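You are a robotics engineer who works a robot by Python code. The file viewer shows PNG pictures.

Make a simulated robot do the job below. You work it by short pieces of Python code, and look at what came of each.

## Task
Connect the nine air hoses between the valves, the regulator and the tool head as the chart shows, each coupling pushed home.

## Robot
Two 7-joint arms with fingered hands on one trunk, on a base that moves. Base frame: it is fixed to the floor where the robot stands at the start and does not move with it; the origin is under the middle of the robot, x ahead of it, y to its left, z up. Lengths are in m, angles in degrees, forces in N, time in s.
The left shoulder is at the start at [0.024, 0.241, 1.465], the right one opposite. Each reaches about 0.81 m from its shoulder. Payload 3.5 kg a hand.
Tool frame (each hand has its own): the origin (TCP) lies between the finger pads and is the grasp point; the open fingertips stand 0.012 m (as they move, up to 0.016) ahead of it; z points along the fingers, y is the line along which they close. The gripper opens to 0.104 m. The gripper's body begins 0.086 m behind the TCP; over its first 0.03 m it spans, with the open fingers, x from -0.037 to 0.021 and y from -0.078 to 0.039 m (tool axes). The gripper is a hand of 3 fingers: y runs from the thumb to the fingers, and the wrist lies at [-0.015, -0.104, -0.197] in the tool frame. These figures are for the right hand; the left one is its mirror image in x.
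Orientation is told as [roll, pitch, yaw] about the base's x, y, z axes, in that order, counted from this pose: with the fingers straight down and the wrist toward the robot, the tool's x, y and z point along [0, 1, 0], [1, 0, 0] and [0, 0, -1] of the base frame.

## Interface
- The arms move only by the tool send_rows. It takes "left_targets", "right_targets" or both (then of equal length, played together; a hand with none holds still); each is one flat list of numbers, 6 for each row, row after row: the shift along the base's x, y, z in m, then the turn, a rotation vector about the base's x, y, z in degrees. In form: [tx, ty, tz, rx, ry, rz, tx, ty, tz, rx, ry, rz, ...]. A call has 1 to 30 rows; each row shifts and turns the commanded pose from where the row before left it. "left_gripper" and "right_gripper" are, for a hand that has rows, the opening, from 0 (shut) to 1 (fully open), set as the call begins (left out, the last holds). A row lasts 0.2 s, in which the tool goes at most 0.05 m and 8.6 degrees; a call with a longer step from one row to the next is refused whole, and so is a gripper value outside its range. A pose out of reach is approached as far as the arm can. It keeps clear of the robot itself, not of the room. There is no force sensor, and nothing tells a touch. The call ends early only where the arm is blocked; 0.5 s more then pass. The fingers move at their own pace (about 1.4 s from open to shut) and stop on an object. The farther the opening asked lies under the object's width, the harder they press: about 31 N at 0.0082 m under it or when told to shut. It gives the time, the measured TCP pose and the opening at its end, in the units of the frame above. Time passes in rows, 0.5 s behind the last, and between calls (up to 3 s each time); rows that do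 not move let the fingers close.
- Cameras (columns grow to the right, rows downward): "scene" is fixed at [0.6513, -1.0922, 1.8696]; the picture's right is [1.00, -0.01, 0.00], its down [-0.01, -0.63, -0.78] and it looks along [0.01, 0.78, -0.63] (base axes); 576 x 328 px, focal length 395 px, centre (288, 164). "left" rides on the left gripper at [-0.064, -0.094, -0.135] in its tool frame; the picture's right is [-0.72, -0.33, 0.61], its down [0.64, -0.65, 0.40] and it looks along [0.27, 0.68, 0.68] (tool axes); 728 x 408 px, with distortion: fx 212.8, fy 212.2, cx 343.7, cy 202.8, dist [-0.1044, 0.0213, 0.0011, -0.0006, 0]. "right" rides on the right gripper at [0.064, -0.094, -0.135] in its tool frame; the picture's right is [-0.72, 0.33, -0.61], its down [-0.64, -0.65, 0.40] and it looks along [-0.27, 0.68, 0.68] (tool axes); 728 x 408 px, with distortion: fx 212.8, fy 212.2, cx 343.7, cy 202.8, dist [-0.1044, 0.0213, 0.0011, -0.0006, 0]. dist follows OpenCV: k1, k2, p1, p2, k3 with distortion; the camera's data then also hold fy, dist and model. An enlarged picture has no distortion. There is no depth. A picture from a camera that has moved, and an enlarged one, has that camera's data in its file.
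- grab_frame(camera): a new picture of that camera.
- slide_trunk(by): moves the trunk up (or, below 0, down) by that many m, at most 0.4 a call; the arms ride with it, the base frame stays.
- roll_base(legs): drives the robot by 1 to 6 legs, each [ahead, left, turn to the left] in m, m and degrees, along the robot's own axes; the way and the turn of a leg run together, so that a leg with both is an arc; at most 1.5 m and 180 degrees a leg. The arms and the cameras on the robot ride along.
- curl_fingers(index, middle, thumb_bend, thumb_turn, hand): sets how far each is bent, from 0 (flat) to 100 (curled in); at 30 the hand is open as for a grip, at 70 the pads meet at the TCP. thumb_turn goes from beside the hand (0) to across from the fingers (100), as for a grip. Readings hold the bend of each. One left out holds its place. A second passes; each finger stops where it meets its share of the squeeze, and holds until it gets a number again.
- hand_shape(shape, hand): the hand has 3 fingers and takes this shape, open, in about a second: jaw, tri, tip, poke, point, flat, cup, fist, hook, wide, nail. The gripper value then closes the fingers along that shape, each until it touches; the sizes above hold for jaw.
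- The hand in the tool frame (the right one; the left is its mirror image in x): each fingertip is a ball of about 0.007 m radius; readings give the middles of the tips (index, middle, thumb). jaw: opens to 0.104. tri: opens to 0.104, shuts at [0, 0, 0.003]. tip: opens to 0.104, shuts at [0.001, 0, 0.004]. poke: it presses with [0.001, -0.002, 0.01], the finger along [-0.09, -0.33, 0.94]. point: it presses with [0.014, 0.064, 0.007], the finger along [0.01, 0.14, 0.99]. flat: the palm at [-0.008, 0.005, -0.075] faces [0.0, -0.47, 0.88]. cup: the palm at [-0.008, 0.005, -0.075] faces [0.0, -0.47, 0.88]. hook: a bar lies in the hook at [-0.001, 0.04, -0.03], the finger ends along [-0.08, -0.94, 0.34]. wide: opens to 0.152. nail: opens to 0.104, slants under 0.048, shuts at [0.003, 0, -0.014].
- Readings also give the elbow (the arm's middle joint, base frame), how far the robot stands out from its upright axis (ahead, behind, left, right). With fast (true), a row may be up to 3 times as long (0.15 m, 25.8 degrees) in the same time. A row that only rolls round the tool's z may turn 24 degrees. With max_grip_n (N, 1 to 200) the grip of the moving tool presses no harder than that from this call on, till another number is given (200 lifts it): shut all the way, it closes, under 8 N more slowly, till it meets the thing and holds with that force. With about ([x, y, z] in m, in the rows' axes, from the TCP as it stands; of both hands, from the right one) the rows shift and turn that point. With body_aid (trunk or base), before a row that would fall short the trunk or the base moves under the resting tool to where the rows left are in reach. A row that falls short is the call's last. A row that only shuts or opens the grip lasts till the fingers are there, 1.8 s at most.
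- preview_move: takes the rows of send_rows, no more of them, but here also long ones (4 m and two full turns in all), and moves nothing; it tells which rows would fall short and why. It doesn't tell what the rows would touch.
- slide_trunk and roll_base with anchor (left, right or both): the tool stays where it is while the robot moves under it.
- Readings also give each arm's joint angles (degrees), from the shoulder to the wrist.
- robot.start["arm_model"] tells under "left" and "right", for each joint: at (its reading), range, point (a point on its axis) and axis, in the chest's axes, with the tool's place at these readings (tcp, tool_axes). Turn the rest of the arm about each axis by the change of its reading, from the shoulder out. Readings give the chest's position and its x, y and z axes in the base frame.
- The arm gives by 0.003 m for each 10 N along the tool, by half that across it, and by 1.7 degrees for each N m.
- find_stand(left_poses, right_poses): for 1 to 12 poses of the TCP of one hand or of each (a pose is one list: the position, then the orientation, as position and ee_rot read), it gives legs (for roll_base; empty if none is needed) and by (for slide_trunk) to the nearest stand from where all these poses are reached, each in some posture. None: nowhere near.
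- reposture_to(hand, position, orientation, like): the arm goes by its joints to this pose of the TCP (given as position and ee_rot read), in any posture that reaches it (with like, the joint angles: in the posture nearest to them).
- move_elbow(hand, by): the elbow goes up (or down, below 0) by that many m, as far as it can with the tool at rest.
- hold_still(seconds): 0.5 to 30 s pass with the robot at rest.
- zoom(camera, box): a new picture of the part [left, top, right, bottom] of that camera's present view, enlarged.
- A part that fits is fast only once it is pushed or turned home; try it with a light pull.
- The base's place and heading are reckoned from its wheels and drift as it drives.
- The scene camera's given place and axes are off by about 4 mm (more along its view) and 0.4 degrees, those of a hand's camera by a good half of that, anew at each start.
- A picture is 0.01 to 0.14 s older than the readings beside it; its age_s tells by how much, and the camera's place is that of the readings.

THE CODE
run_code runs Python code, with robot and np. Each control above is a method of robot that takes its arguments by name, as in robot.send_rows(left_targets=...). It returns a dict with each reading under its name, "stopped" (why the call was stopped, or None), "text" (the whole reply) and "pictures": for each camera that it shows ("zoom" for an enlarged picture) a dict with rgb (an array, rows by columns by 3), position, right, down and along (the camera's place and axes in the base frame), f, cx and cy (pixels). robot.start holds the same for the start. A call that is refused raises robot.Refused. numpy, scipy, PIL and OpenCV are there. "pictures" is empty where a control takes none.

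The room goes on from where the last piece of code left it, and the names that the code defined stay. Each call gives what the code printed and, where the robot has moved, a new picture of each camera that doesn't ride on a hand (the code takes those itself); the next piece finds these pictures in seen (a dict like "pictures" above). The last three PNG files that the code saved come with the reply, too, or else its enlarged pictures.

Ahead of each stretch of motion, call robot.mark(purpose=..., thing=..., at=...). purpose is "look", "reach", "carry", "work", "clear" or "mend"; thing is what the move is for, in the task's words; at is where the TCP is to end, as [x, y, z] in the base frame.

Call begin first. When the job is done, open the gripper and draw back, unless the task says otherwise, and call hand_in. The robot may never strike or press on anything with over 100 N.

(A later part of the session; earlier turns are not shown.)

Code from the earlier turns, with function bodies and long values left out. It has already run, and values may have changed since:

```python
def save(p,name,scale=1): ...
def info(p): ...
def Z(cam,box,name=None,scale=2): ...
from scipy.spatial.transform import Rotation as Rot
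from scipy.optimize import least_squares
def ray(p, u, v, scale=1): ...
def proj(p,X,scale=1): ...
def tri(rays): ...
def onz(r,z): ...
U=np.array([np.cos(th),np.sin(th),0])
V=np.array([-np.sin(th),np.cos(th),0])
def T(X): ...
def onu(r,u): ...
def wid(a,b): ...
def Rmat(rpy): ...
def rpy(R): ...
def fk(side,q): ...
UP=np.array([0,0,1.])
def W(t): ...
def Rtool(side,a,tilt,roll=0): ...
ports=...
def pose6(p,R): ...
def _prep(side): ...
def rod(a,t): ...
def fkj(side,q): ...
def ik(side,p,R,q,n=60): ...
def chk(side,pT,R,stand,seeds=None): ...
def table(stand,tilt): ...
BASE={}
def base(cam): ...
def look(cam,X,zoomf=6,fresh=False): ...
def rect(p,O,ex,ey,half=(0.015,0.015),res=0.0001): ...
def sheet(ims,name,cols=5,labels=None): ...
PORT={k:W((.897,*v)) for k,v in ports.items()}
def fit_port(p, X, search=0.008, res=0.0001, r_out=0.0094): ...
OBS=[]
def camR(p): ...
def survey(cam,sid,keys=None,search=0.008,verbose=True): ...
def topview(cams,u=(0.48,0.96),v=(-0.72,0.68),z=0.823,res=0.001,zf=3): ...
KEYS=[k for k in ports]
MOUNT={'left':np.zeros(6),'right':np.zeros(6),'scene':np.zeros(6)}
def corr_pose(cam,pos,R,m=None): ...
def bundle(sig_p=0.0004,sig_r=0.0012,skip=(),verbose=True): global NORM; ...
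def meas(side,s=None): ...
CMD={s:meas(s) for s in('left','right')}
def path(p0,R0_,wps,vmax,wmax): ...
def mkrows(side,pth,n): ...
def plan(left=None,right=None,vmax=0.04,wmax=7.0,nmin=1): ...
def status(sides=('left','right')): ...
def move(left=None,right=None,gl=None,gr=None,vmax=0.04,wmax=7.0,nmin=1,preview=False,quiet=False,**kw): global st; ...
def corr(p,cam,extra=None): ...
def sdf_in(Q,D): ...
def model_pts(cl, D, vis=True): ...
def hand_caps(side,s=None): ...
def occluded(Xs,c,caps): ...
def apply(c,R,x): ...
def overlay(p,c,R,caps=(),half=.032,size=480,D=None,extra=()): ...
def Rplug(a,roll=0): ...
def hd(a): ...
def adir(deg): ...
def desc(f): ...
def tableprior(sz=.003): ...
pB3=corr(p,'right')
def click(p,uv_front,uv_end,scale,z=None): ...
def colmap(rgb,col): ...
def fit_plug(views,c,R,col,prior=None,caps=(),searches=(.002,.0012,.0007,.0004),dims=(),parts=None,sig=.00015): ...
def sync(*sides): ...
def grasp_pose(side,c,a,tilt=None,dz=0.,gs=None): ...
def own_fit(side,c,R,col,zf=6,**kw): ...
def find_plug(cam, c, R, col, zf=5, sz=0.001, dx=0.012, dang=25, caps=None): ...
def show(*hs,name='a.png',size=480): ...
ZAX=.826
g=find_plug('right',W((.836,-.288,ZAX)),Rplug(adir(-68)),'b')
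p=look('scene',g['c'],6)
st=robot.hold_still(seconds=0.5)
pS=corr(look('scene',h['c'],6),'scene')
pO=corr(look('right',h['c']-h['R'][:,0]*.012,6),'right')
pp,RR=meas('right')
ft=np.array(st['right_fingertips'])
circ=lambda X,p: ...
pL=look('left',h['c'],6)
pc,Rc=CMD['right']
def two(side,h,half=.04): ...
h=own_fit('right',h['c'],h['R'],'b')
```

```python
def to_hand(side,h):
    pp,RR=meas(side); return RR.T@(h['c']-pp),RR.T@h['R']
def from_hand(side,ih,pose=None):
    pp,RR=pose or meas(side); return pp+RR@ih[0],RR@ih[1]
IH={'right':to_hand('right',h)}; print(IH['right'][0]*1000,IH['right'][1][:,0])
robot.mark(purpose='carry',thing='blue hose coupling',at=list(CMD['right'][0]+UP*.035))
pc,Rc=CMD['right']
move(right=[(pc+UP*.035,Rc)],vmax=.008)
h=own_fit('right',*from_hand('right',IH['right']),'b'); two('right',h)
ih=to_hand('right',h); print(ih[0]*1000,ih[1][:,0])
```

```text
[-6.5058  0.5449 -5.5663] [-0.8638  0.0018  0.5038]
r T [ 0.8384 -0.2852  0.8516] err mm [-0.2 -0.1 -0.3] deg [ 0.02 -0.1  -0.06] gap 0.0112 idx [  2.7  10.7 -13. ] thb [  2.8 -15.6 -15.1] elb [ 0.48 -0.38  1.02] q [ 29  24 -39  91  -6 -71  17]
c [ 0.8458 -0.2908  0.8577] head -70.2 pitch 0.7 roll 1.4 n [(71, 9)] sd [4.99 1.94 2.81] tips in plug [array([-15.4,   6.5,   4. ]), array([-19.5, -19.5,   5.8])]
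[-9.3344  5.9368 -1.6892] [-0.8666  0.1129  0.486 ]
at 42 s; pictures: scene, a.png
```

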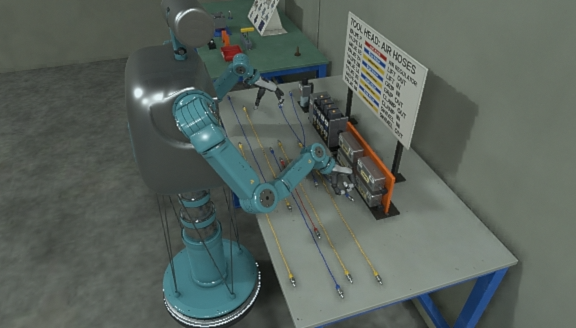

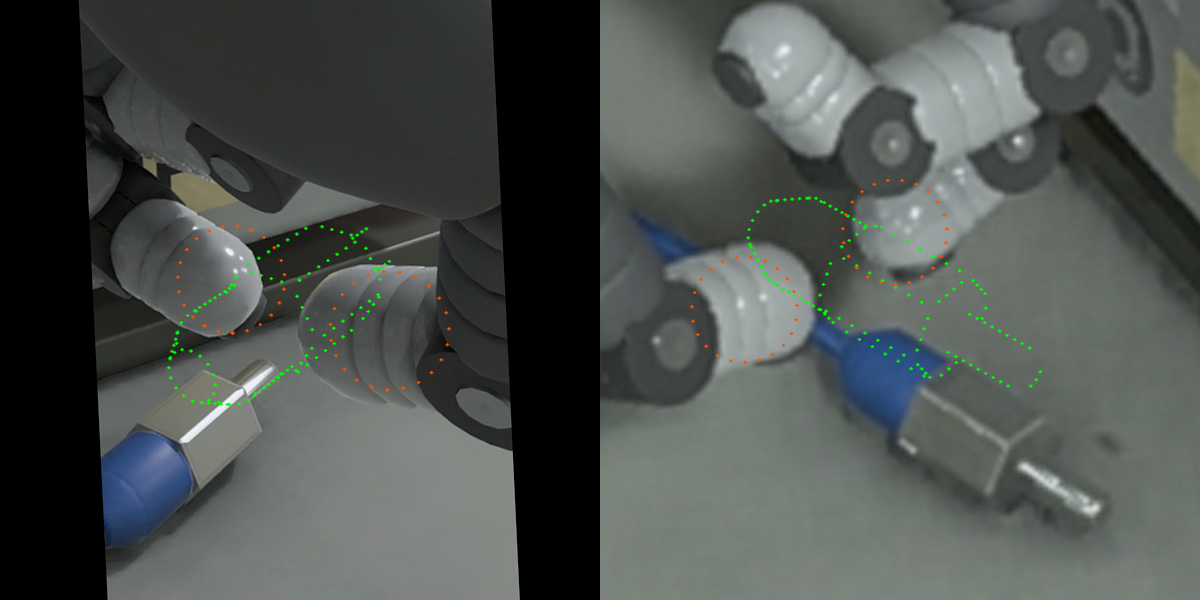

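```python
TIPOBS=[]
def vray(p,mid,half,size,px):
    al=mid-p['position']; dist=np.linalg.norm(al); al=al/dist; rt=np.cross(al,UP); rt/=np.linalg.norm(rt); dn=np.cross(al,rt); rs=2*half/(size-1)
    d=mid+rt*(px[0]*rs-half)+dn*(px[1]*rs-half)-p['position']; return p['position'],d/np.linalg.norm(d)
def add_tip(side,Xtool,dcam):
    b=base(side); pp,RR=meas(side); Xc=camR(b).T@(pp+RR@np.array(Xtool)-b['position']); TIPOBS.append((side,Xc,dcam))
mid=h['c']-h['R'][:,0]*.009
for Xt,px in(((.0027,.0112,-.0133),(207,281)),((.0025,-.015,-.0157),(368,334))):
    add_tip('right',Xt,camR(h['p']).T@vray(h['p'],mid,.04,600,px)[1])
add_tip('right',(-.0005,.0248,.0035),camR(pB3).T@ray(pB3,1264,274,2)[1])
import inspect
def bundle(sig_p=0.0005,sig_r=0.0015,skip=(),verbose=True):
    O=[o for o in OBS if o[0] not in skip]
    sh=sorted({(o[0],o[1]) for o in O if o[1]!='scene'}); si={s:i for i,s in enumerate(sh)}
    nk=len(KEYS); ki={k:i for i,k in enumerate(KEYS)}
    pos=np.array([o[2] for o in O]);Rs=np.array([o[3] for o in O]);D=np.array([o[5] for o in O])
    ci=np.array([('left','right','scene').index(o[1]) for o in O]); kk=np.array([ki[o[4]] for o in O]); ss=np.array([si.get((o[0],o[1]),len(sh)) for o in O])
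    nom=np.array([ports[k] for k in KEYS]); air=np.array([k=='AIR' for k in KEYS])
    rows=[[ki[k] for k in g] for g in(('1A','2A','3A','4A'),('1B','2B','3B','4B','CLAMP_OUT','CLAMP_IN','LIFT_OUT','LIFT_IN'),('GRIP_OUT','GRIP_IN','SWIVEL_OUT','SWIVEL_IN'))]
    def unpack(x):
        u0,yaw,uair=x[:3]; vz=nom+x[3:3+2*nk].reshape(nk,2); M=x[3+2*nk:21+2*nk].reshape(3,6); Sn=np.vstack([x[21+2*nk:].reshape(-1,6),np.zeros(6)])
        X=(.897+u0+uair*air-yaw*vz[:,0])[:,None]*U+vz[:,:1]*V+vz[:,1:]*UP; return X,vz,M,Sn
    def res(x):
        X,vz,M,Sn=unpack(x); m=M[ci]+Sn[ss]
        c=pos+np.einsum('nij,nj->ni',Rs,m[:,:3]); d=np.einsum('nij,nj->ni',Rs,Rot.from_rotvec(m[:,3:]).apply(D))
        w=X[kk]-c; dist=np.linalg.norm(w,axis=1); e=np.cross(w,d)/(0.00005+0.0002*dist)[:,None]
        pr=[(M[:2]/np.array([.0025]*3+[.004]*3)).ravel(),M[2]/np.array([.01]*3+[.01]*3),(Sn[:-1]/np.array([sig_p]*3+[sig_r]*3)).ravel(),x[:3]/np.array([.01,.02,.005]),x[3:3+2*nk]/.01]
        for g in rows: pr.append((vz[g,1]-vz[g,1].mean())/.0001)
        for cam,Xc,dc in TIPOBS:
            m=M[0 if cam=='left' else 1]; pr.append(np.cross(Xc-m[:3],Rot.from_rotvec(m[3:]).apply(dc))/.0012)
        return np.concatenate([e.ravel()]+pr)
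    s=least_squares(res,np.zeros(21+2*nk+6*len(sh)),loss='soft_l1',f_scale=2.5,x_scale=.001,max_nfev=30)
    X,vz,M,Sn=unpack(s.x); C=np.linalg.inv(s.jac.T@s.jac); sd=np.sqrt(np.diag(C))
    for i,k in enumerate(KEYS): PORT[k]=X[i]
    for i,c in enumerate(('left','right','scene')): MOUNT[c]=M[i]
    global NORM
    NORM=U*np.cos(s.x[1])+V*np.sin(s.x[1])
    if verbose:
        print('rms',np.sqrt(np.mean(s.fun[:3*len(O)]**2)*1.5).round(2),'u0,yaw',s.x[:2],'4B',T(PORT['4B']),'LO',T(PORT['LIFT_OUT']))
        for i,c in enumerate(('left','right')): print(c,(M[i,:3]*1000).round(2),np.degrees(M[i,3:]).round(3),'sd',(sd[3+2*nk+6*i:6+2*nk+6*i]*1000).round(2))
        if verbose>1:
            for sname,i in si.items(): print(sname,(Sn[i,:3]*1000).round(2),np.degrees(Sn[i,3:]).round(3))
    return {sname:Sn[i] for sname,i in si.items()}
survey('right','s6',keys=['GRIP_IN','CLAMP_IN','LIFT_OUT','CLAMP_OUT','GRIP_OUT']); SN=bundle(verbose=2)
g=find_plug('right',W((.842,-.291,ZAX)),Rplug(adir(-76)),'b',sz=.003); show(g)
```

```text
right s6 GRIP_IN [3.8 1.1] 0.57 0.90; CLAMP_IN [4.1 0.5] 0.81 1.00; LIFT_OUT [3.5 0.1] 0.66 0.99
rms 0.43 u0,yaw [-0.0011 -0.0053] 4B [0.8963 0.0712 0.8585] LO [ 0.8946 -0.2508  0.8584]
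left [-0.97  1.48 -2.21] [-0.112  0.166 -0.194] sd [1.33 1.27 1.4 ]
right [0.7  3.34 1.91] [-0.036  0.313 -0.097] sd [0.64 0.68 1.28]
('s1', 'left') [-0.12 -0.09 -0.03] [-0.003 -0.046  0.012]
('s1', 'right') [-0.54 -0.31 -0.09] [ 0.019 -0.039 -0.105]
('s2', 'left') [ 0.08  0.15 -0.06] [-0.013  0.071 -0.038]
('s2', 'right') [ 0.21 -0.09 -0.31] [ 0.006  0.042 -0.017]
('s3', 'right') [ 0.27 -0.42  0.34] [0.017 0.033 0.02 ]
('s4', 'right') [-0.64 -0.21 -0.07] [ 0.027 -0.006  0.023]
('s5', 'right') [0.56 0.49 0.28] [-0.029  0.007  0.069]
('s6', 'right') [-0.26  0.5  -0.04] [-0.029 -0.032 -0.007]
coarse 0.85 c [ 0.8581 -0.2895  0.826 ] head -72.4 pitch -1.0 roll -0.8 n [(114, 82)] sd [0.46 0.2  0.3 ]
at 42 s; pictures: a.png
```

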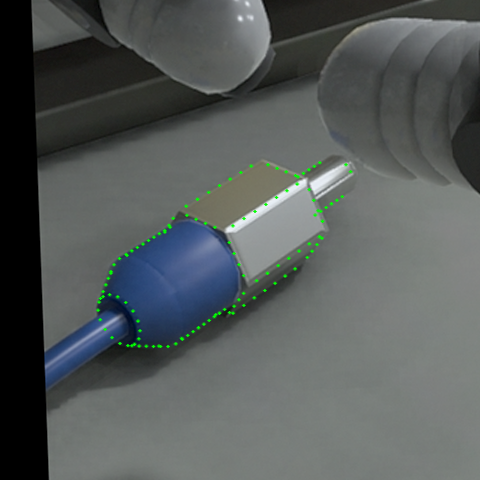

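```python
sheet(topview(['left','right'],u=(.62,.92),v=(-.36,.3),res=.0005,zf=3),'a.png',1)
pp,RR=meas('right')
p=look('right',pp+RR@np.array([0,0,-.015]),6); save(p,'b.png',1.6)
p=look('scene',pp,6); save(p,'c.png',2)
```

```text
at 42 s; pictures: a.png, b.png, c.png
```

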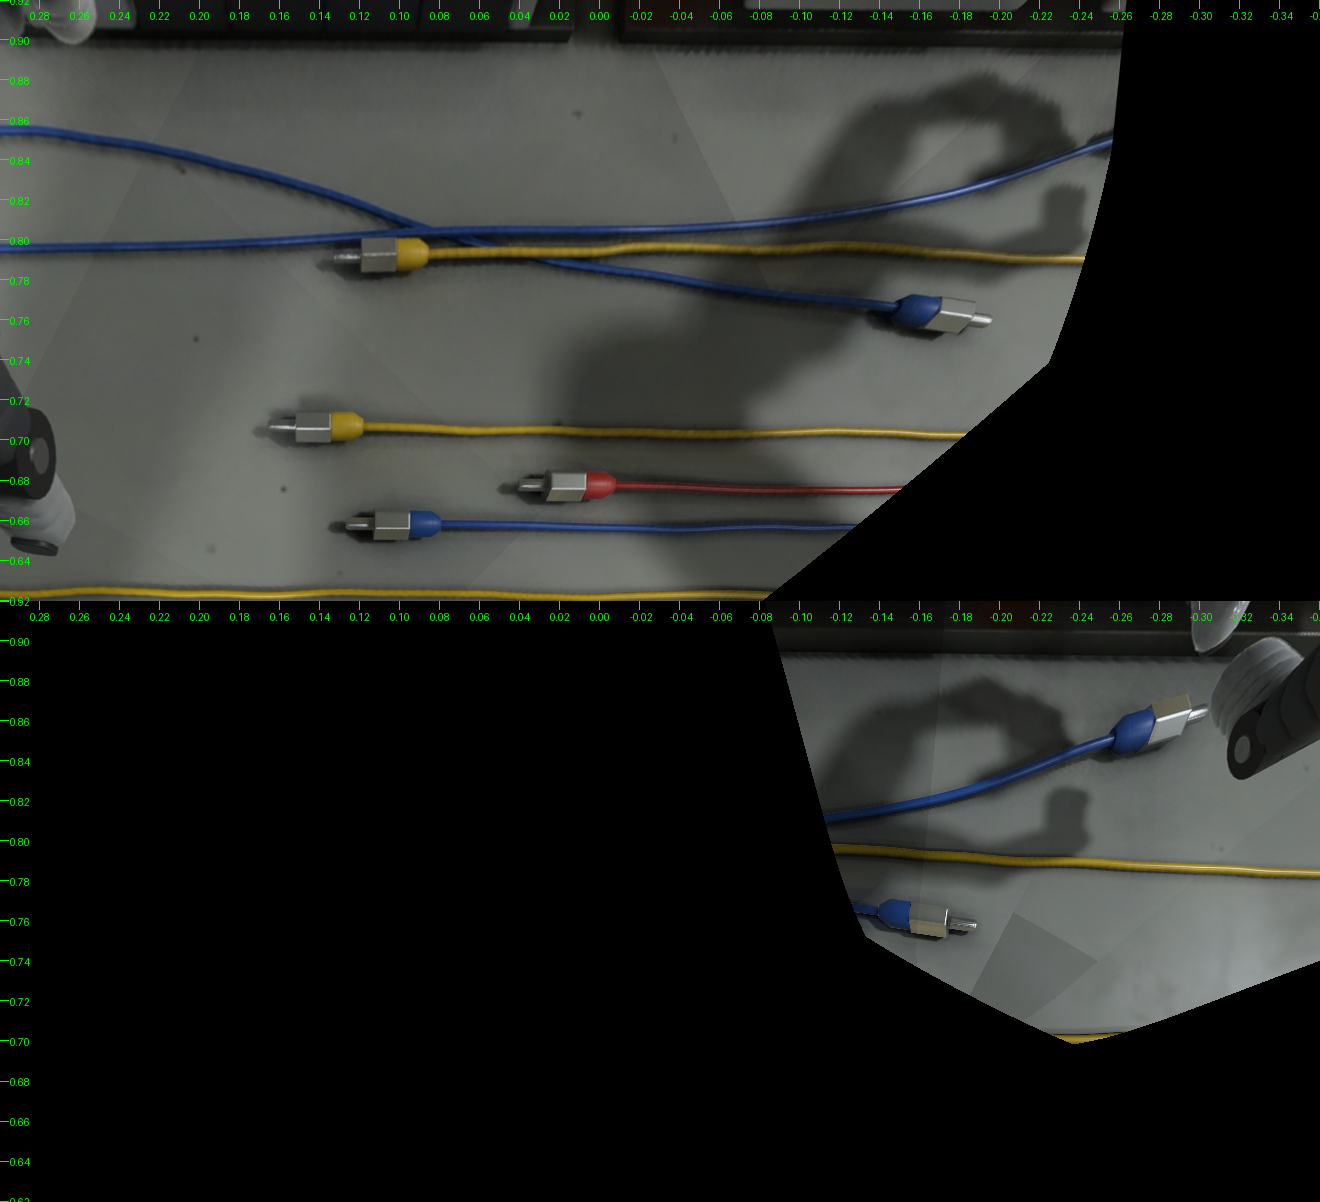

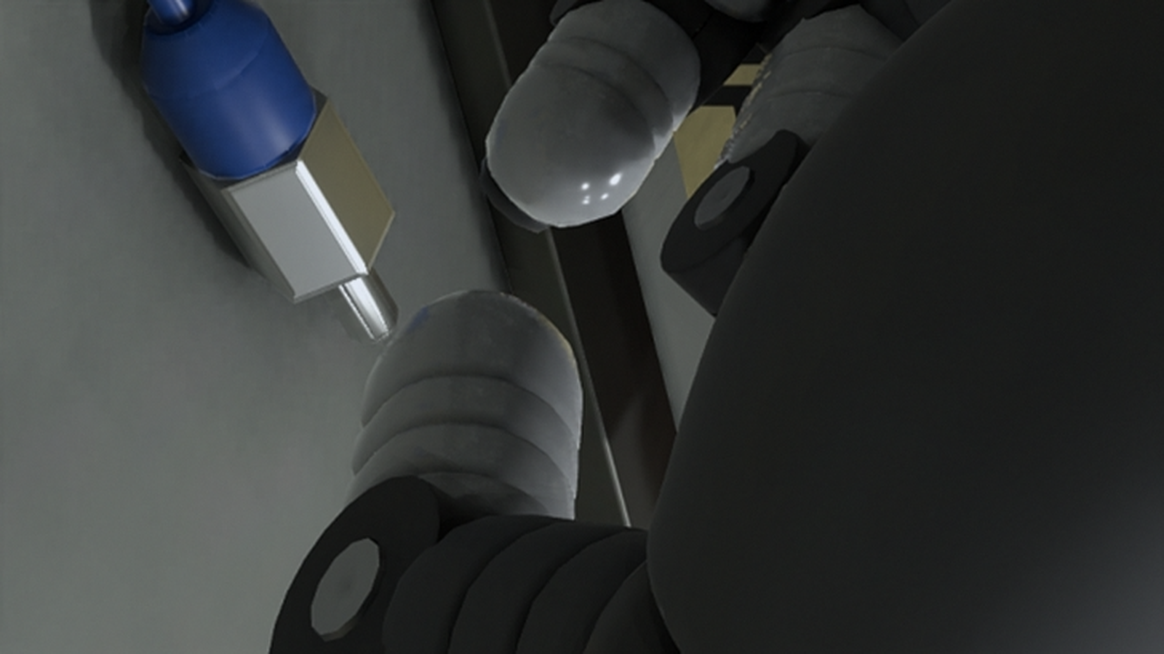

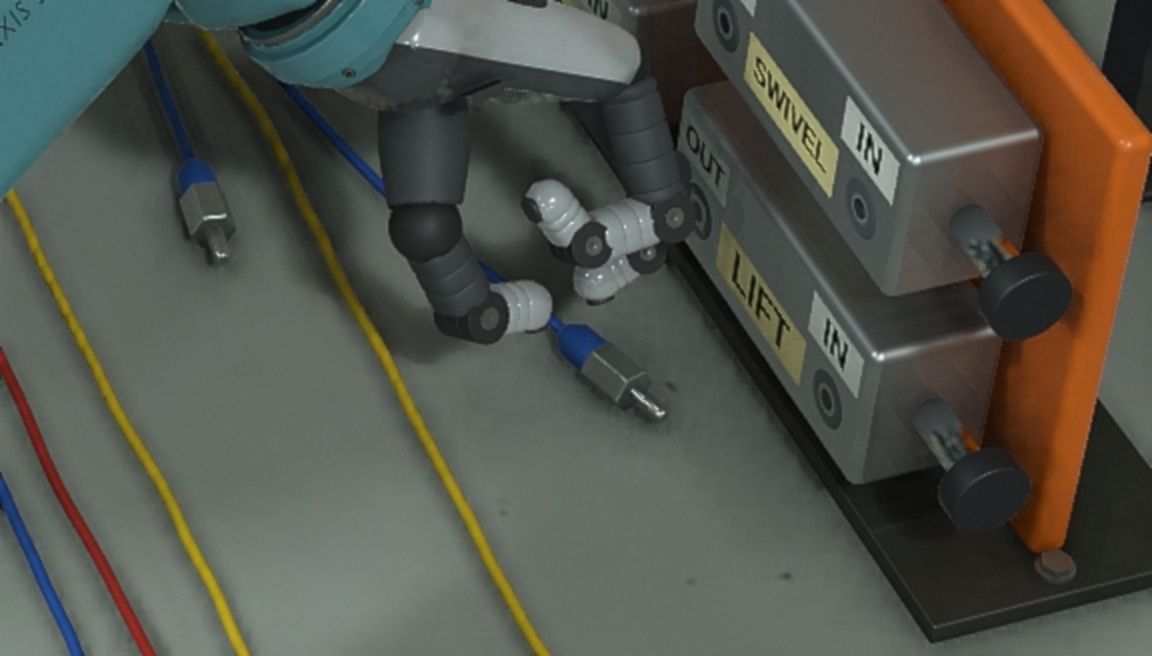

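```python
ZAX=.8265
PADMID={'right':np.array([0,-.0007,.0035]),'left':np.array([0,-.0007,.0035])}
ZBALL=.8290; TILT=25; GS=.012
def grasp_pose(side,c,a,tilt=None,dz=0.,gs=None):
    a=np.array([a[0],a[1],0]);a/=np.linalg.norm(a); R=Rtool(side,a,tilt or TILT); g=c-a*(gs or GS); g=np.array([g[0],g[1],ZBALL+dz])
    return g-R@PADMID[side],R
cB4=W((.7595,-.1783,ZAX)); aB4=adir(-98.5)
pg,Rg=grasp_pose('right',cB4,aB4)
robot.mark(purpose='reach',thing='blue hose coupling',at=list(pg))
move(right=[(W((.80,-.23,.875)),None),(pg+UP*.04,Rg)])
st=robot.hand_shape(shape='tip',hand='right'); BASE.clear(); status(['right'])
survey('right','s7'); SN=bundle()
g=find_plug('right',cB4,Rplug(aB4),'b',dx=.005,dang=6,sz=.002); show(g)
```

```text
r T [ 0.7602 -0.1646  0.8713] err mm [-1.9  0.5 -0.9] deg [ 0.03  0.2  -0.1 ] gap 0.0121 idx [  3.5  12.8 -13.2] thb [  3.2 -13.9 -14.2] elb [ 0.48 -0.27  1.  ] q [ 26   4 -44  95 -26 -99  36]
r T [ 0.7606 -0.1652  0.8713] err mm [-1.6 -0.1 -0.9] deg [-0.08  0.11  0.1 ] gap 0.0922 idx [ 0.1 57.   2. ] thb [  1.3 -57.5   2.1] elb [ 0.47 -0.27  1.  ] q [ 26   4 -44  95 -26 -99  36]
right s7 GRIP_OUT [ 5.1 -0.3] 0.73 0.82; GRIP_IN [ 5.1 -0.8] 0.66 0.79; !SWIVEL_OUT [1.8 7.9] 0.11 0.36; !SWIVEL_IN [-4.6  6. ] 0.08 0.28; CLAMP_OUT [ 5.3 -0.1] 0.82 1.00; CLAMP_IN [ 5.5 -0.7] 0.85 1.00; !LIFT_OUT [ 5.7 -1.1] 0.15 0.35; !LIFT_IN [-7.9  3.7] 0.05 0.33
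rms 0.43 u0,yaw [-0.001  -0.0047] 4B [0.8963 0.0718 0.8585] LO [ 0.8948 -0.2505  0.8583]
left [-1.55  1.89 -2.14] [-0.119  0.184 -0.21 ] sd [1.3  1.2  1.31]
right [0.82 3.19 1.92] [-0.009  0.305 -0.121] sd [0.62 0.67 1.23]
coarse 1.27 c [ 0.7582 -0.1777  0.8259] head -98.3 pitch -0.6 roll 2.1 n [(118, 81)] sd [0.32 0.33 0.41]
at 47 s; pictures: scene, a.png
```

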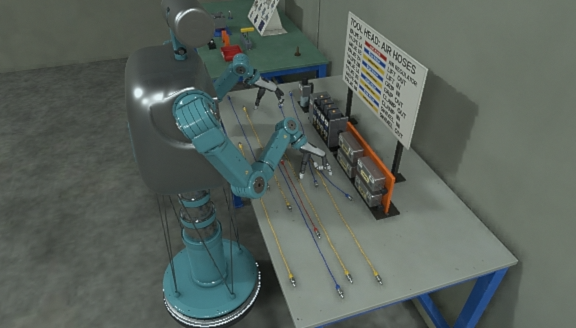

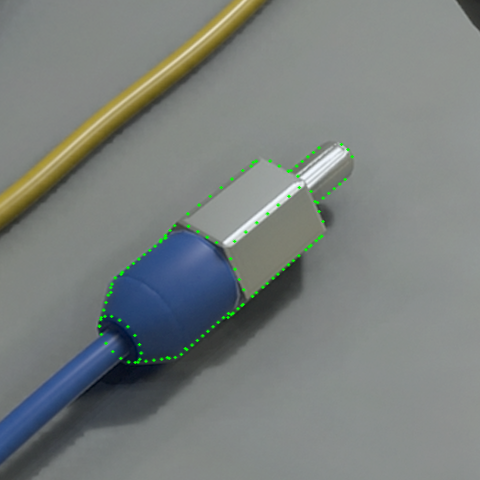

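```python
bias=W((-.0012,0,-.0006))
pg,Rg=grasp_pose('right',g['c'],g['R'][:,0],dz=0)
move(right=[(pg-bias+UP*.012,Rg),(pg-bias,Rg)],gr=0.24,vmax=.007)
h=own_fit('right',g['c'],g['R'],'b',prior=tableprior(.001)); i1=[overlay(q,h['c'],h['R'],size=500,half=.035) for q in(h['p'],corr(look('scene',h['c'],6),'scene'))]
pc,Rc=CMD['right']
move(right=[(pc,Rc)],gr=0.0,max_grip_n=8)
print(st['right_bend'],st['time_s'])
h=own_fit('right',g['c'],g['R'],'b',prior=tableprior(.001)); i2=[overlay(q,h['c'],h['R'],size=500,half=.035) for q in(h['p'],corr(look('scene',h['c'],6),'scene'))]
sheet(i1+i2,'a.png',2)
```

```text
r T [ 0.7621 -0.1647  0.8314] err mm [ 0.1 -0.2 -1.4] deg [-0.08  0.11 -0.24] gap 0.0246 idx [ 0.9 12.   1.9] thb [  0.4 -15.9   1.8] elb [ 0.46 -0.27  1.  ] q [ 24   4 -44  89 -26 -93  40]
c [ 0.7563 -0.1786  0.8259] head -98.8 pitch -0.8 roll 0.1 n [(62, 50)] sd [0.44 0.36 0.43] tips in plug [array([-14.7,  15.6,   3.2]), array([-14.1, -12.3,   3.6])]
r T [ 0.761  -0.164   0.8336] err mm [-0.9  0.5  0.8] deg [-0.1   0.01 -0.24] gap 0.0081 idx [ 0.8 11.   4.7] thb [  0.1 -12.7   3. ] elb [ 0.46 -0.27  1.  ] q [ 24   4 -44  89 -26 -93  40]
[65.0, 96.0, 66.0, 100.0] 51.9
c [ 0.7567 -0.1784  0.8262] head -98.5 pitch -0.4 roll 0.1 n [(60, 47)] sd [0.45 0.36 0.44] tips in plug [array([-13.7,  13.2,   2.7]), array([-13.8, -10.5,   4.6])]
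at 52 s; pictures: scene, a.png
```

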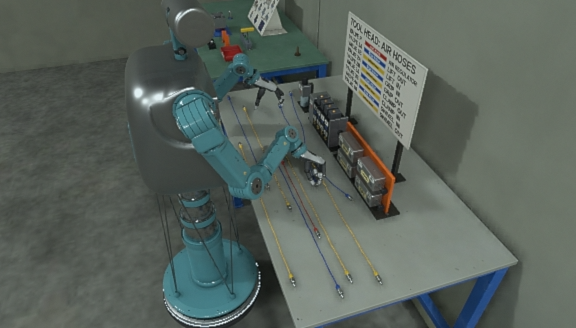

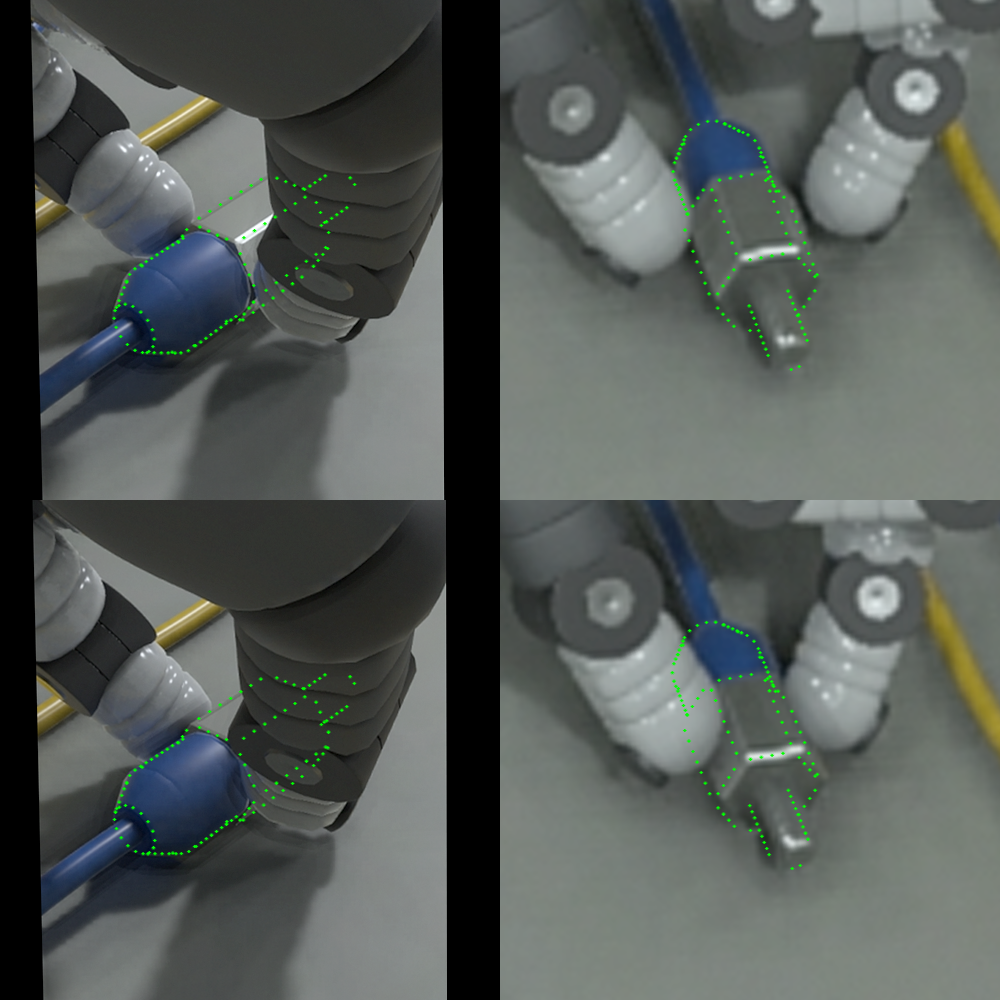

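```python
pS=corr(look('scene',h['c'],6),'scene'); mid=h['c']-h['R'][:,0]*.009
X,e=tri([vray(h['p'],mid,.035,500,(168,216)),vray(pS,mid,.035,500,(332-4,207))]); print((h['R'].T@(X-h['c'])*1000).round(1),e)
pL=look('left',h['c'],6)
ims=[overlay(h['p'],h['c'],h['R'],size=700,half=.026),overlay(pS,h['c'],h['R'],size=700,half=.026)]
if pL is not None: pL=corr(pL,'left'); ims.append(overlay(pL,h['c'],h['R'],size=700,half=.026))
sheet(ims,'a.png',2)
```

```text
[-12.3  12.3   2.3] [0.0, 0.0]
at 52 s; pictures: a.png
```

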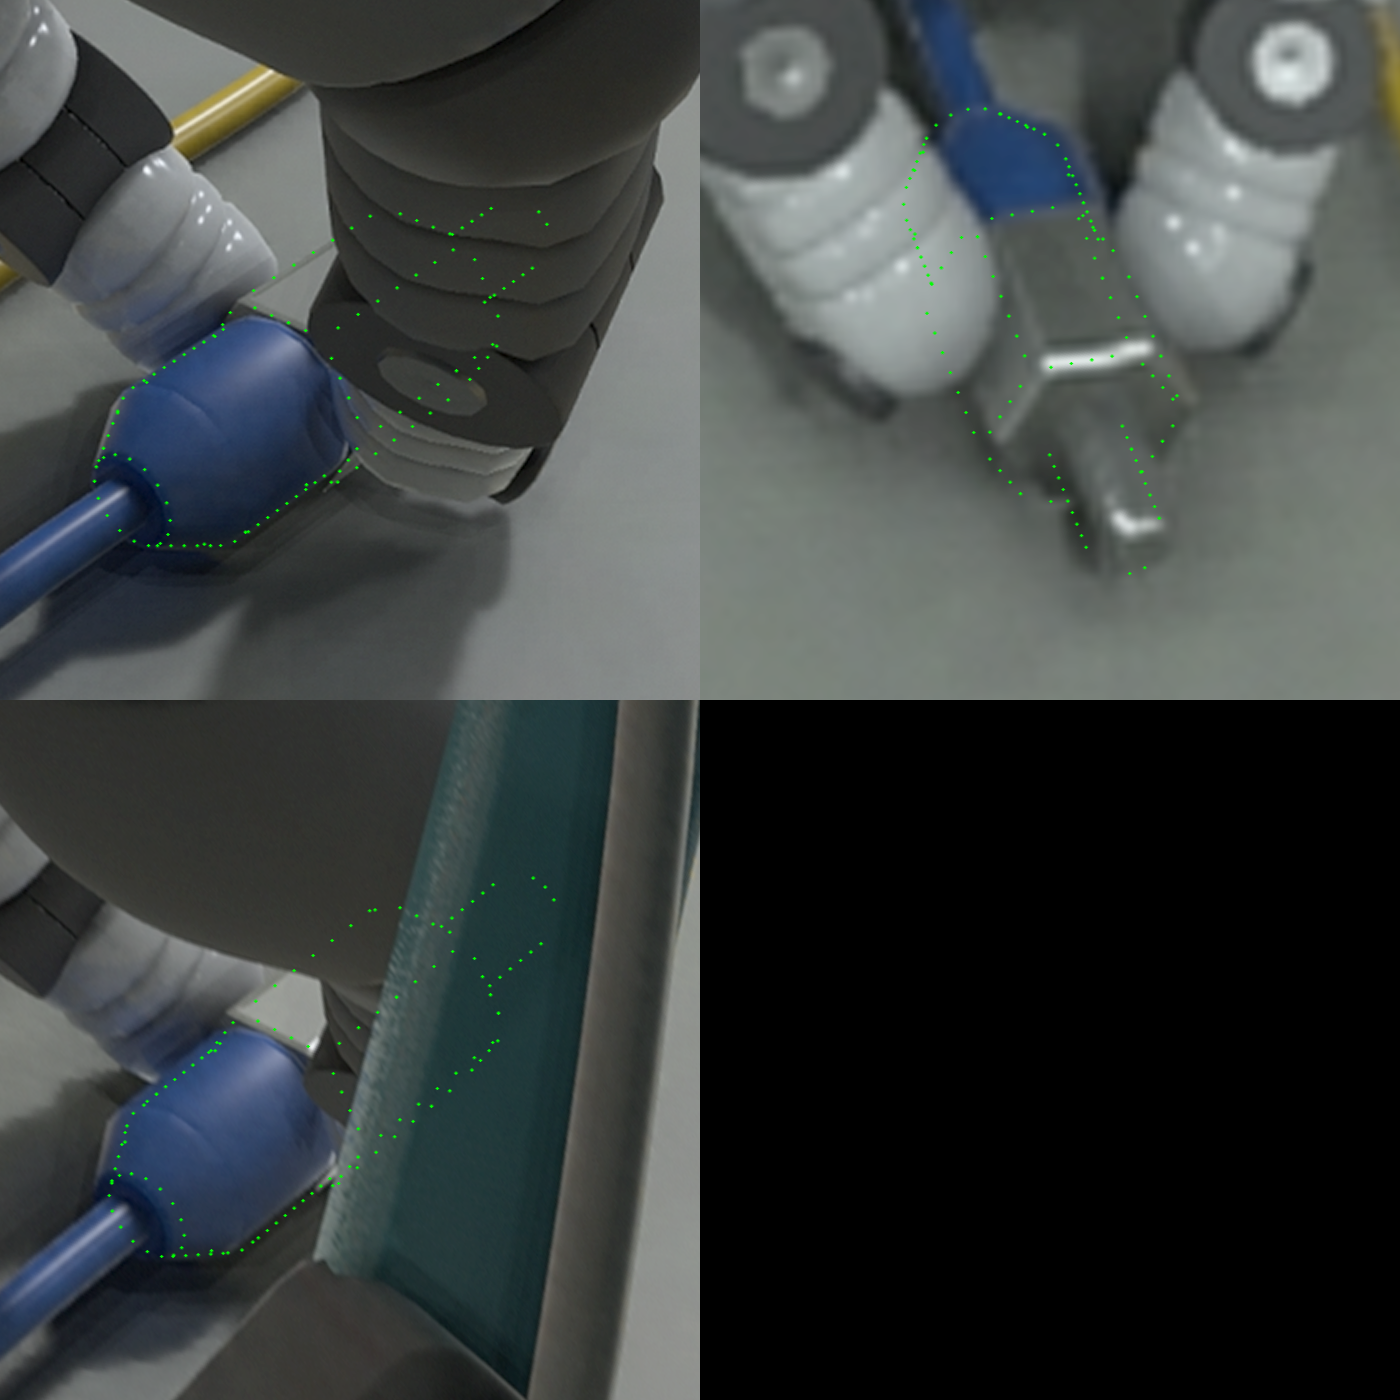

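```python
IH['right']=to_hand('right',h); print(IH['right'][0]*1000,IH['right'][1][:,0])
pc,Rc=CMD['right']
robot.mark(purpose='carry',thing='blue hose coupling',at=list(pc+UP*.012))
move(right=[(pc+UP*.012,Rc)],vmax=.006)
c,R=from_hand('right',IH['right'])
h=own_fit('right',c,R,'b'); ih=to_hand('right',h); print(ih[0]*1000,ih[1][:,0])
sheet([overlay(q,h['c'],h['R'],size=600,half=.032) for q in(h['p'],corr(look('scene',h['c'],6),'scene'))],'a.png')
```

```text
[-10.3595  -2.175   13.0414] [-0.9025  0.0006  0.4307]
r T [ 0.7598 -0.1635  0.8467] err mm [-2.1  1.   1.9] deg [ 0.13  0.18 -0.24] gap 0.0057 idx [1.4 5.7 3.1] thb [ 0.9 -6.3  1.9] elb [ 0.47 -0.27  1.  ] q [ 25   4 -44  91 -26 -95  39]
c [ 0.7607 -0.18    0.8377] head -92.5 pitch 2.0 roll -16.7 n [(46, 5)] sd [5.04 3.7  5.68] tips in plug [array([-15.6,   4.1,   6.1]), array([-16.9,  -7.8,   7.5])]
[-10.9334   3.3092  14.9663] [-0.9162  0.1039  0.387 ]
at 53 s; pictures: scene, a.png
```

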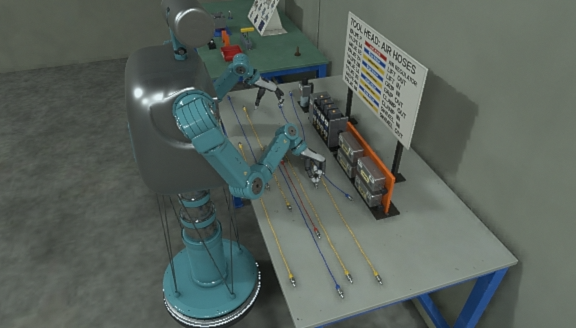

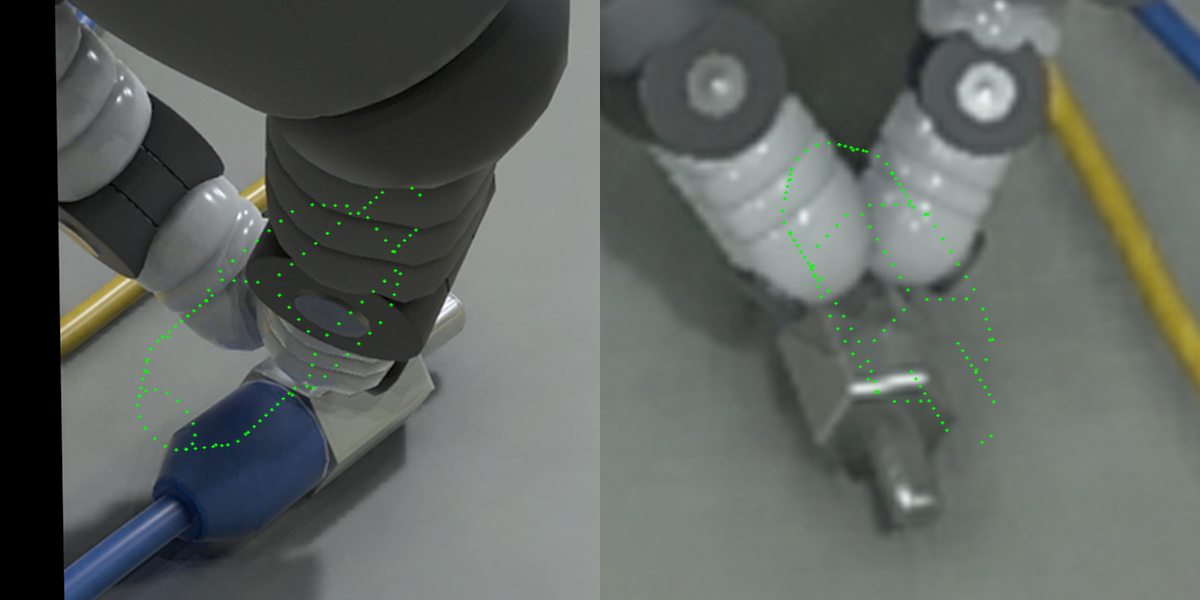

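```python
g=find_plug('right',W((.753,-.1785,ZAX)),Rplug(adir(-98)),'b',dx=.008,dang=12,sz=.001)
pg,Rg=grasp_pose('right',g['c'],g['R'][:,0],dz=-.0015,gs=.0215)
pc,Rc=CMD['right']
robot.mark(purpose='mend',thing='blue hose coupling',at=list(pg))
move(right=[(pc+UP*.002,Rc),(pg-bias+UP*.012,Rg),(pg-bias,Rg)],gr=0.24,vmax=.006,max_grip_n=200)
def pair(h,size=450,half=.032): return [overlay(q,h['c'],h['R'],size=size,half=half) for q in(h['p'],corr(look('scene',h['c'],6),'scene'))]
h=own_fit('right',g['c'],g['R'],'b',prior=tableprior(.001)); i1=pair(h)
sheet([overlay(g['p'],g['c'],g['R'],size=450)]+i1,'a.png',3)
```

```text
coarse 1.27 c [ 0.7555 -0.179   0.8264] head -98.8 pitch 0.0 roll 0.2 n [(87, 70)] sd [0.31 0.33 0.35]
r T [ 0.7601 -0.1556  0.8326] err mm [-0.8  0.7  1.3] deg [-0.02 -0.1  -0.11] gap 0.0243 idx [ 0.5 18.8  3.5] thb [ -0.3 -19.3   3. ] elb [ 0.47 -0.26  1.  ] q [ 24   2 -45  88 -28 -93  41]
c [ 0.7557 -0.1774  0.8265] head -97.9 pitch -0.5 roll 0.6 n [(62, 48)] sd [0.46 0.4  0.42] tips in plug [array([-20.9,  20.1,   2.6]), array([-21. , -18. ,   3.3])]
at 54 s; pictures: scene, a.png
```

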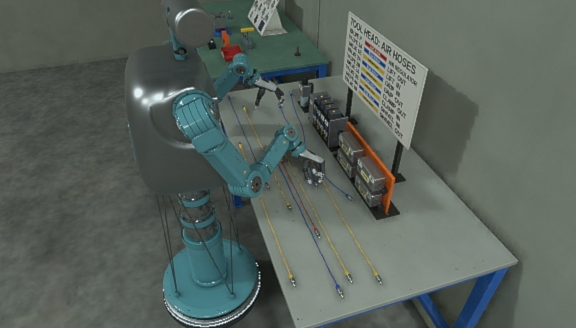

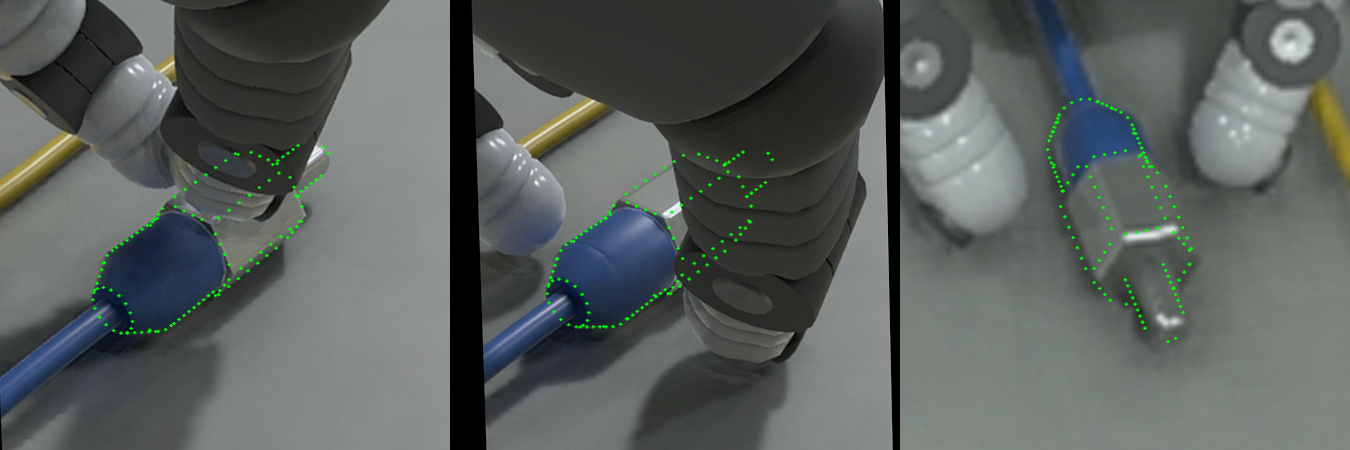

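```python
pc,Rc=CMD['right']
move(right=[(pc,Rc)],gr=0.0,max_grip_n=8)
print(st['right_bend'],st['time_s'])
h=own_fit('right',h['c'],h['R'],'b',prior=tableprior(.001)); sheet(pair(h,650,.028),'a.png',2)
```

```text
r T [ 0.7601 -0.1557  0.8331] err mm [-0.8  0.6  1.8] deg [-0.    0.   -0.11] gap 0.0048 idx [-0.5 13.5  5. ] thb [ -1.  -11.7   4.1] elb [ 0.47 -0.26  1.  ] q [ 24   3 -45  88 -28 -93  41]
[64.0, 93.0, 68.0, 100.0] 54.9
c [ 0.7558 -0.1771  0.8272] head -97.7 pitch -0.2 roll 0.2 n [(46, 35)] sd [0.63 0.45 0.52] tips in plug [array([-18.9,  14.9,   1.5]), array([-19.4, -10.3,   2.5])]
at 55 s; pictures: scene, a.png
```

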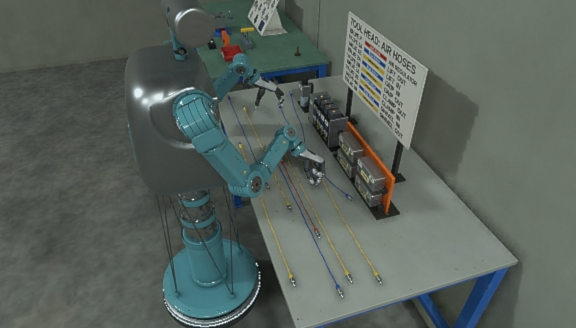

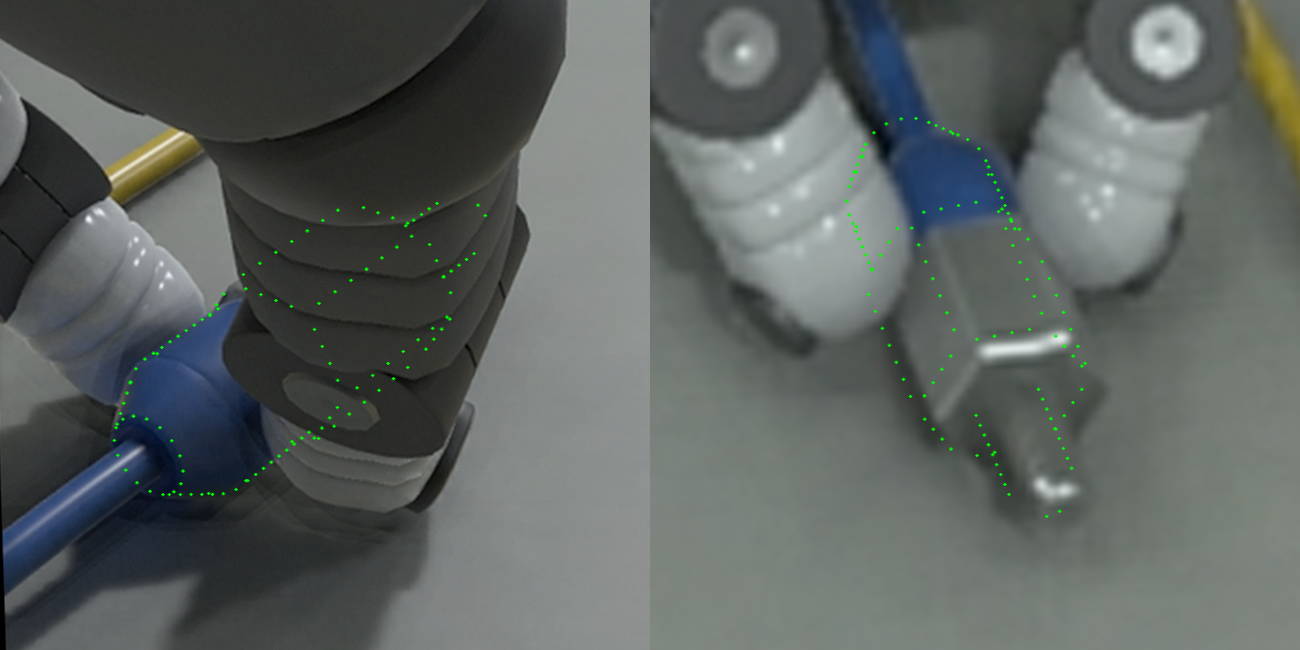

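```python
IH['right']=to_hand('right',h); print(IH['right'][0]*1000,IH['right'][1][:,0])
pc,Rc=CMD['right']
robot.mark(purpose='carry',thing='blue hose coupling',at=list(pc+UP*.012))
move(right=[(pc+UP*.012,Rc)],vmax=.006)
c,R=from_hand('right',IH['right'])
h=own_fit('right',c,R,'b'); ih=to_hand('right',h); print(ih[0]*1000,ih[1][:,0])
sheet(pair(h,600),'a.png')
```

```text
[-17.2582  -1.0014  14.5618] [-0.9047  0.0203  0.4256]
r T [ 0.7598 -0.1562  0.8433] err mm [-1.1  0.2  0. ] deg [-0.    0.   -0.11] gap 0.0095 idx [ 0.1 12.   4. ] thb [ -0.2 -11.1   3.4] elb [ 0.47 -0.26  1.  ] q [ 25   3 -44  90 -27 -95  39]
c [ 0.7565 -0.1762  0.8373] head -96.6 pitch -2.6 roll 2.1 n [(47, 38)] sd [0.73 0.53 0.63] tips in plug [array([-18.3,  12.9,   1.6]), array([-19.2, -10.1,   2.2])]
[-15.8231  -0.1949  14.0489] [-0.8854  0.0408  0.463 ]
at 56 s; pictures: scene, a.png
```

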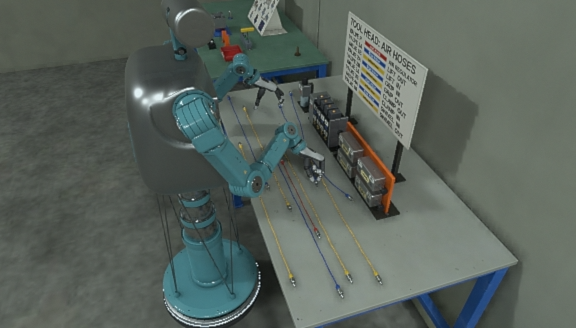

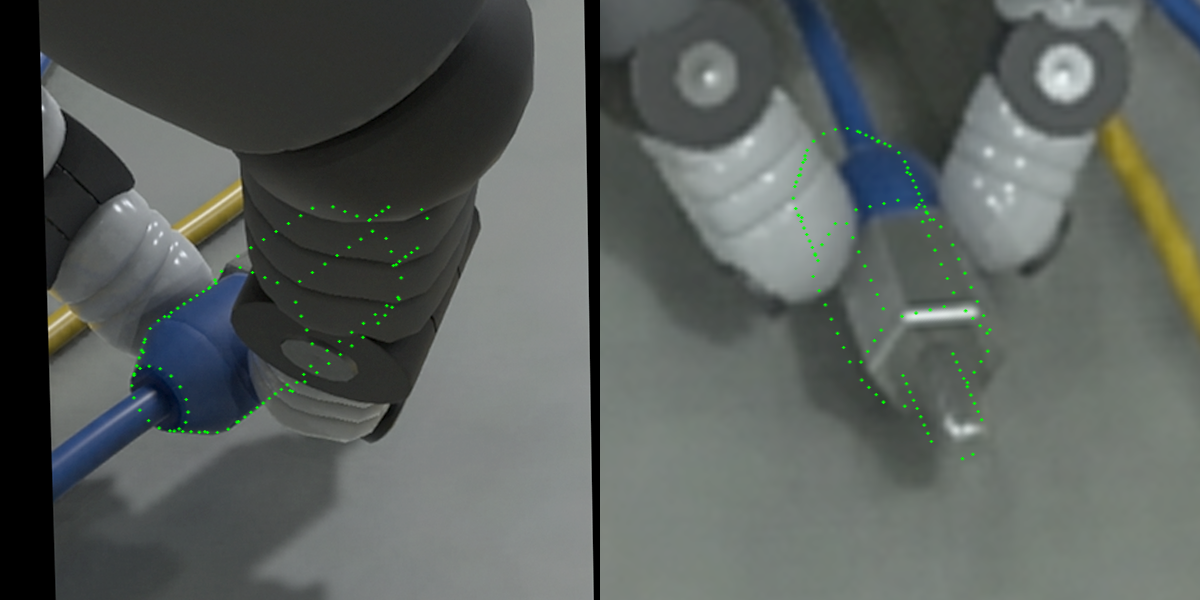

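```python
def hand_for(side,ih,c,a,Rnom=None,tilt=None):
    a=np.array(a)/np.linalg.norm(a); Rn=Rtool(side,a,tilt or TILT) if Rnom is None else Rnom
    b=Rn@ih[1][:,0]; ax=np.cross(b,a); s_=np.linalg.norm(ax)
    R=Rot.from_rotvec(ax/(s_+1e-12)*np.arctan2(s_,b@a)).as_matrix()@Rn
    return c-R@ih[0],R
IH['right']=ih
pp,Rp_=hand_for('right',ih,PORT['CLAMP_OUT']-NORM*.025,NORM)
pc,Rc=CMD['right']
wr=[(W((.772,-.145,.872)),Rtool('right',adir(-75),TILT)),(W((.812,-.09,.872)),Rtool('right',adir(-15),TILT)),(pp,Rp_)]
r=move(right=wr,preview=True)
if 'every row' in r['text']:
    robot.mark(purpose='carry',thing='blue hose coupling to CLAMP OUT',at=list(pp))
    move(right=wr,wmax=6)
    c,R=from_hand('right',IH['right'])
    h=own_fit('right',c,R,'b'); ih=to_hand('right',h); print(ih[0]*1000,ih[1][:,0])
    ims=pair(h,500,.04); pL=corr(look('left',h['c'],6),'left'); ims.append(overlay(pL,h['c'],h['R'],size=500,half=.04))
    sheet(ims,'a.png'); save(base('left'),'b.png',1.5); save(base('right'),'c.png',1.5)
```

```text
14 rows; every row is in reach
right fingertips at the last pose, as now bent (base frame): [[0.834, 0.188, 0.86], [0.819, 0.168, 0.915], [0.839, 0.165, 0.861]]
r T [ 0.849  -0.0793  0.8625] err mm [-1.1 -0.4 -0.9] deg [ 0.04 -0.1  -0.09] gap 0.0114 idx [ 1.2 12.4  4.1] thb [ -0.5 -11.2   3.6] elb [ 0.56 -0.36  1.08] q [ 49  22 -61  77  59 -43 -56]
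c [ 0.8718 -0.0781  0.8561] head 3.7 pitch -1.2 roll -5.3 n [(44, 31)] sd [0.62 1.03 0.76] tips in plug [array([-20.6,  12.6,   1.8]), array([-22., -11.,   3.])]
[-17.1178   2.2196  16.2217] [-0.8695  0.1122  0.4811]
at 60 s; pictures: scene, a.png, b.png, c.png
```

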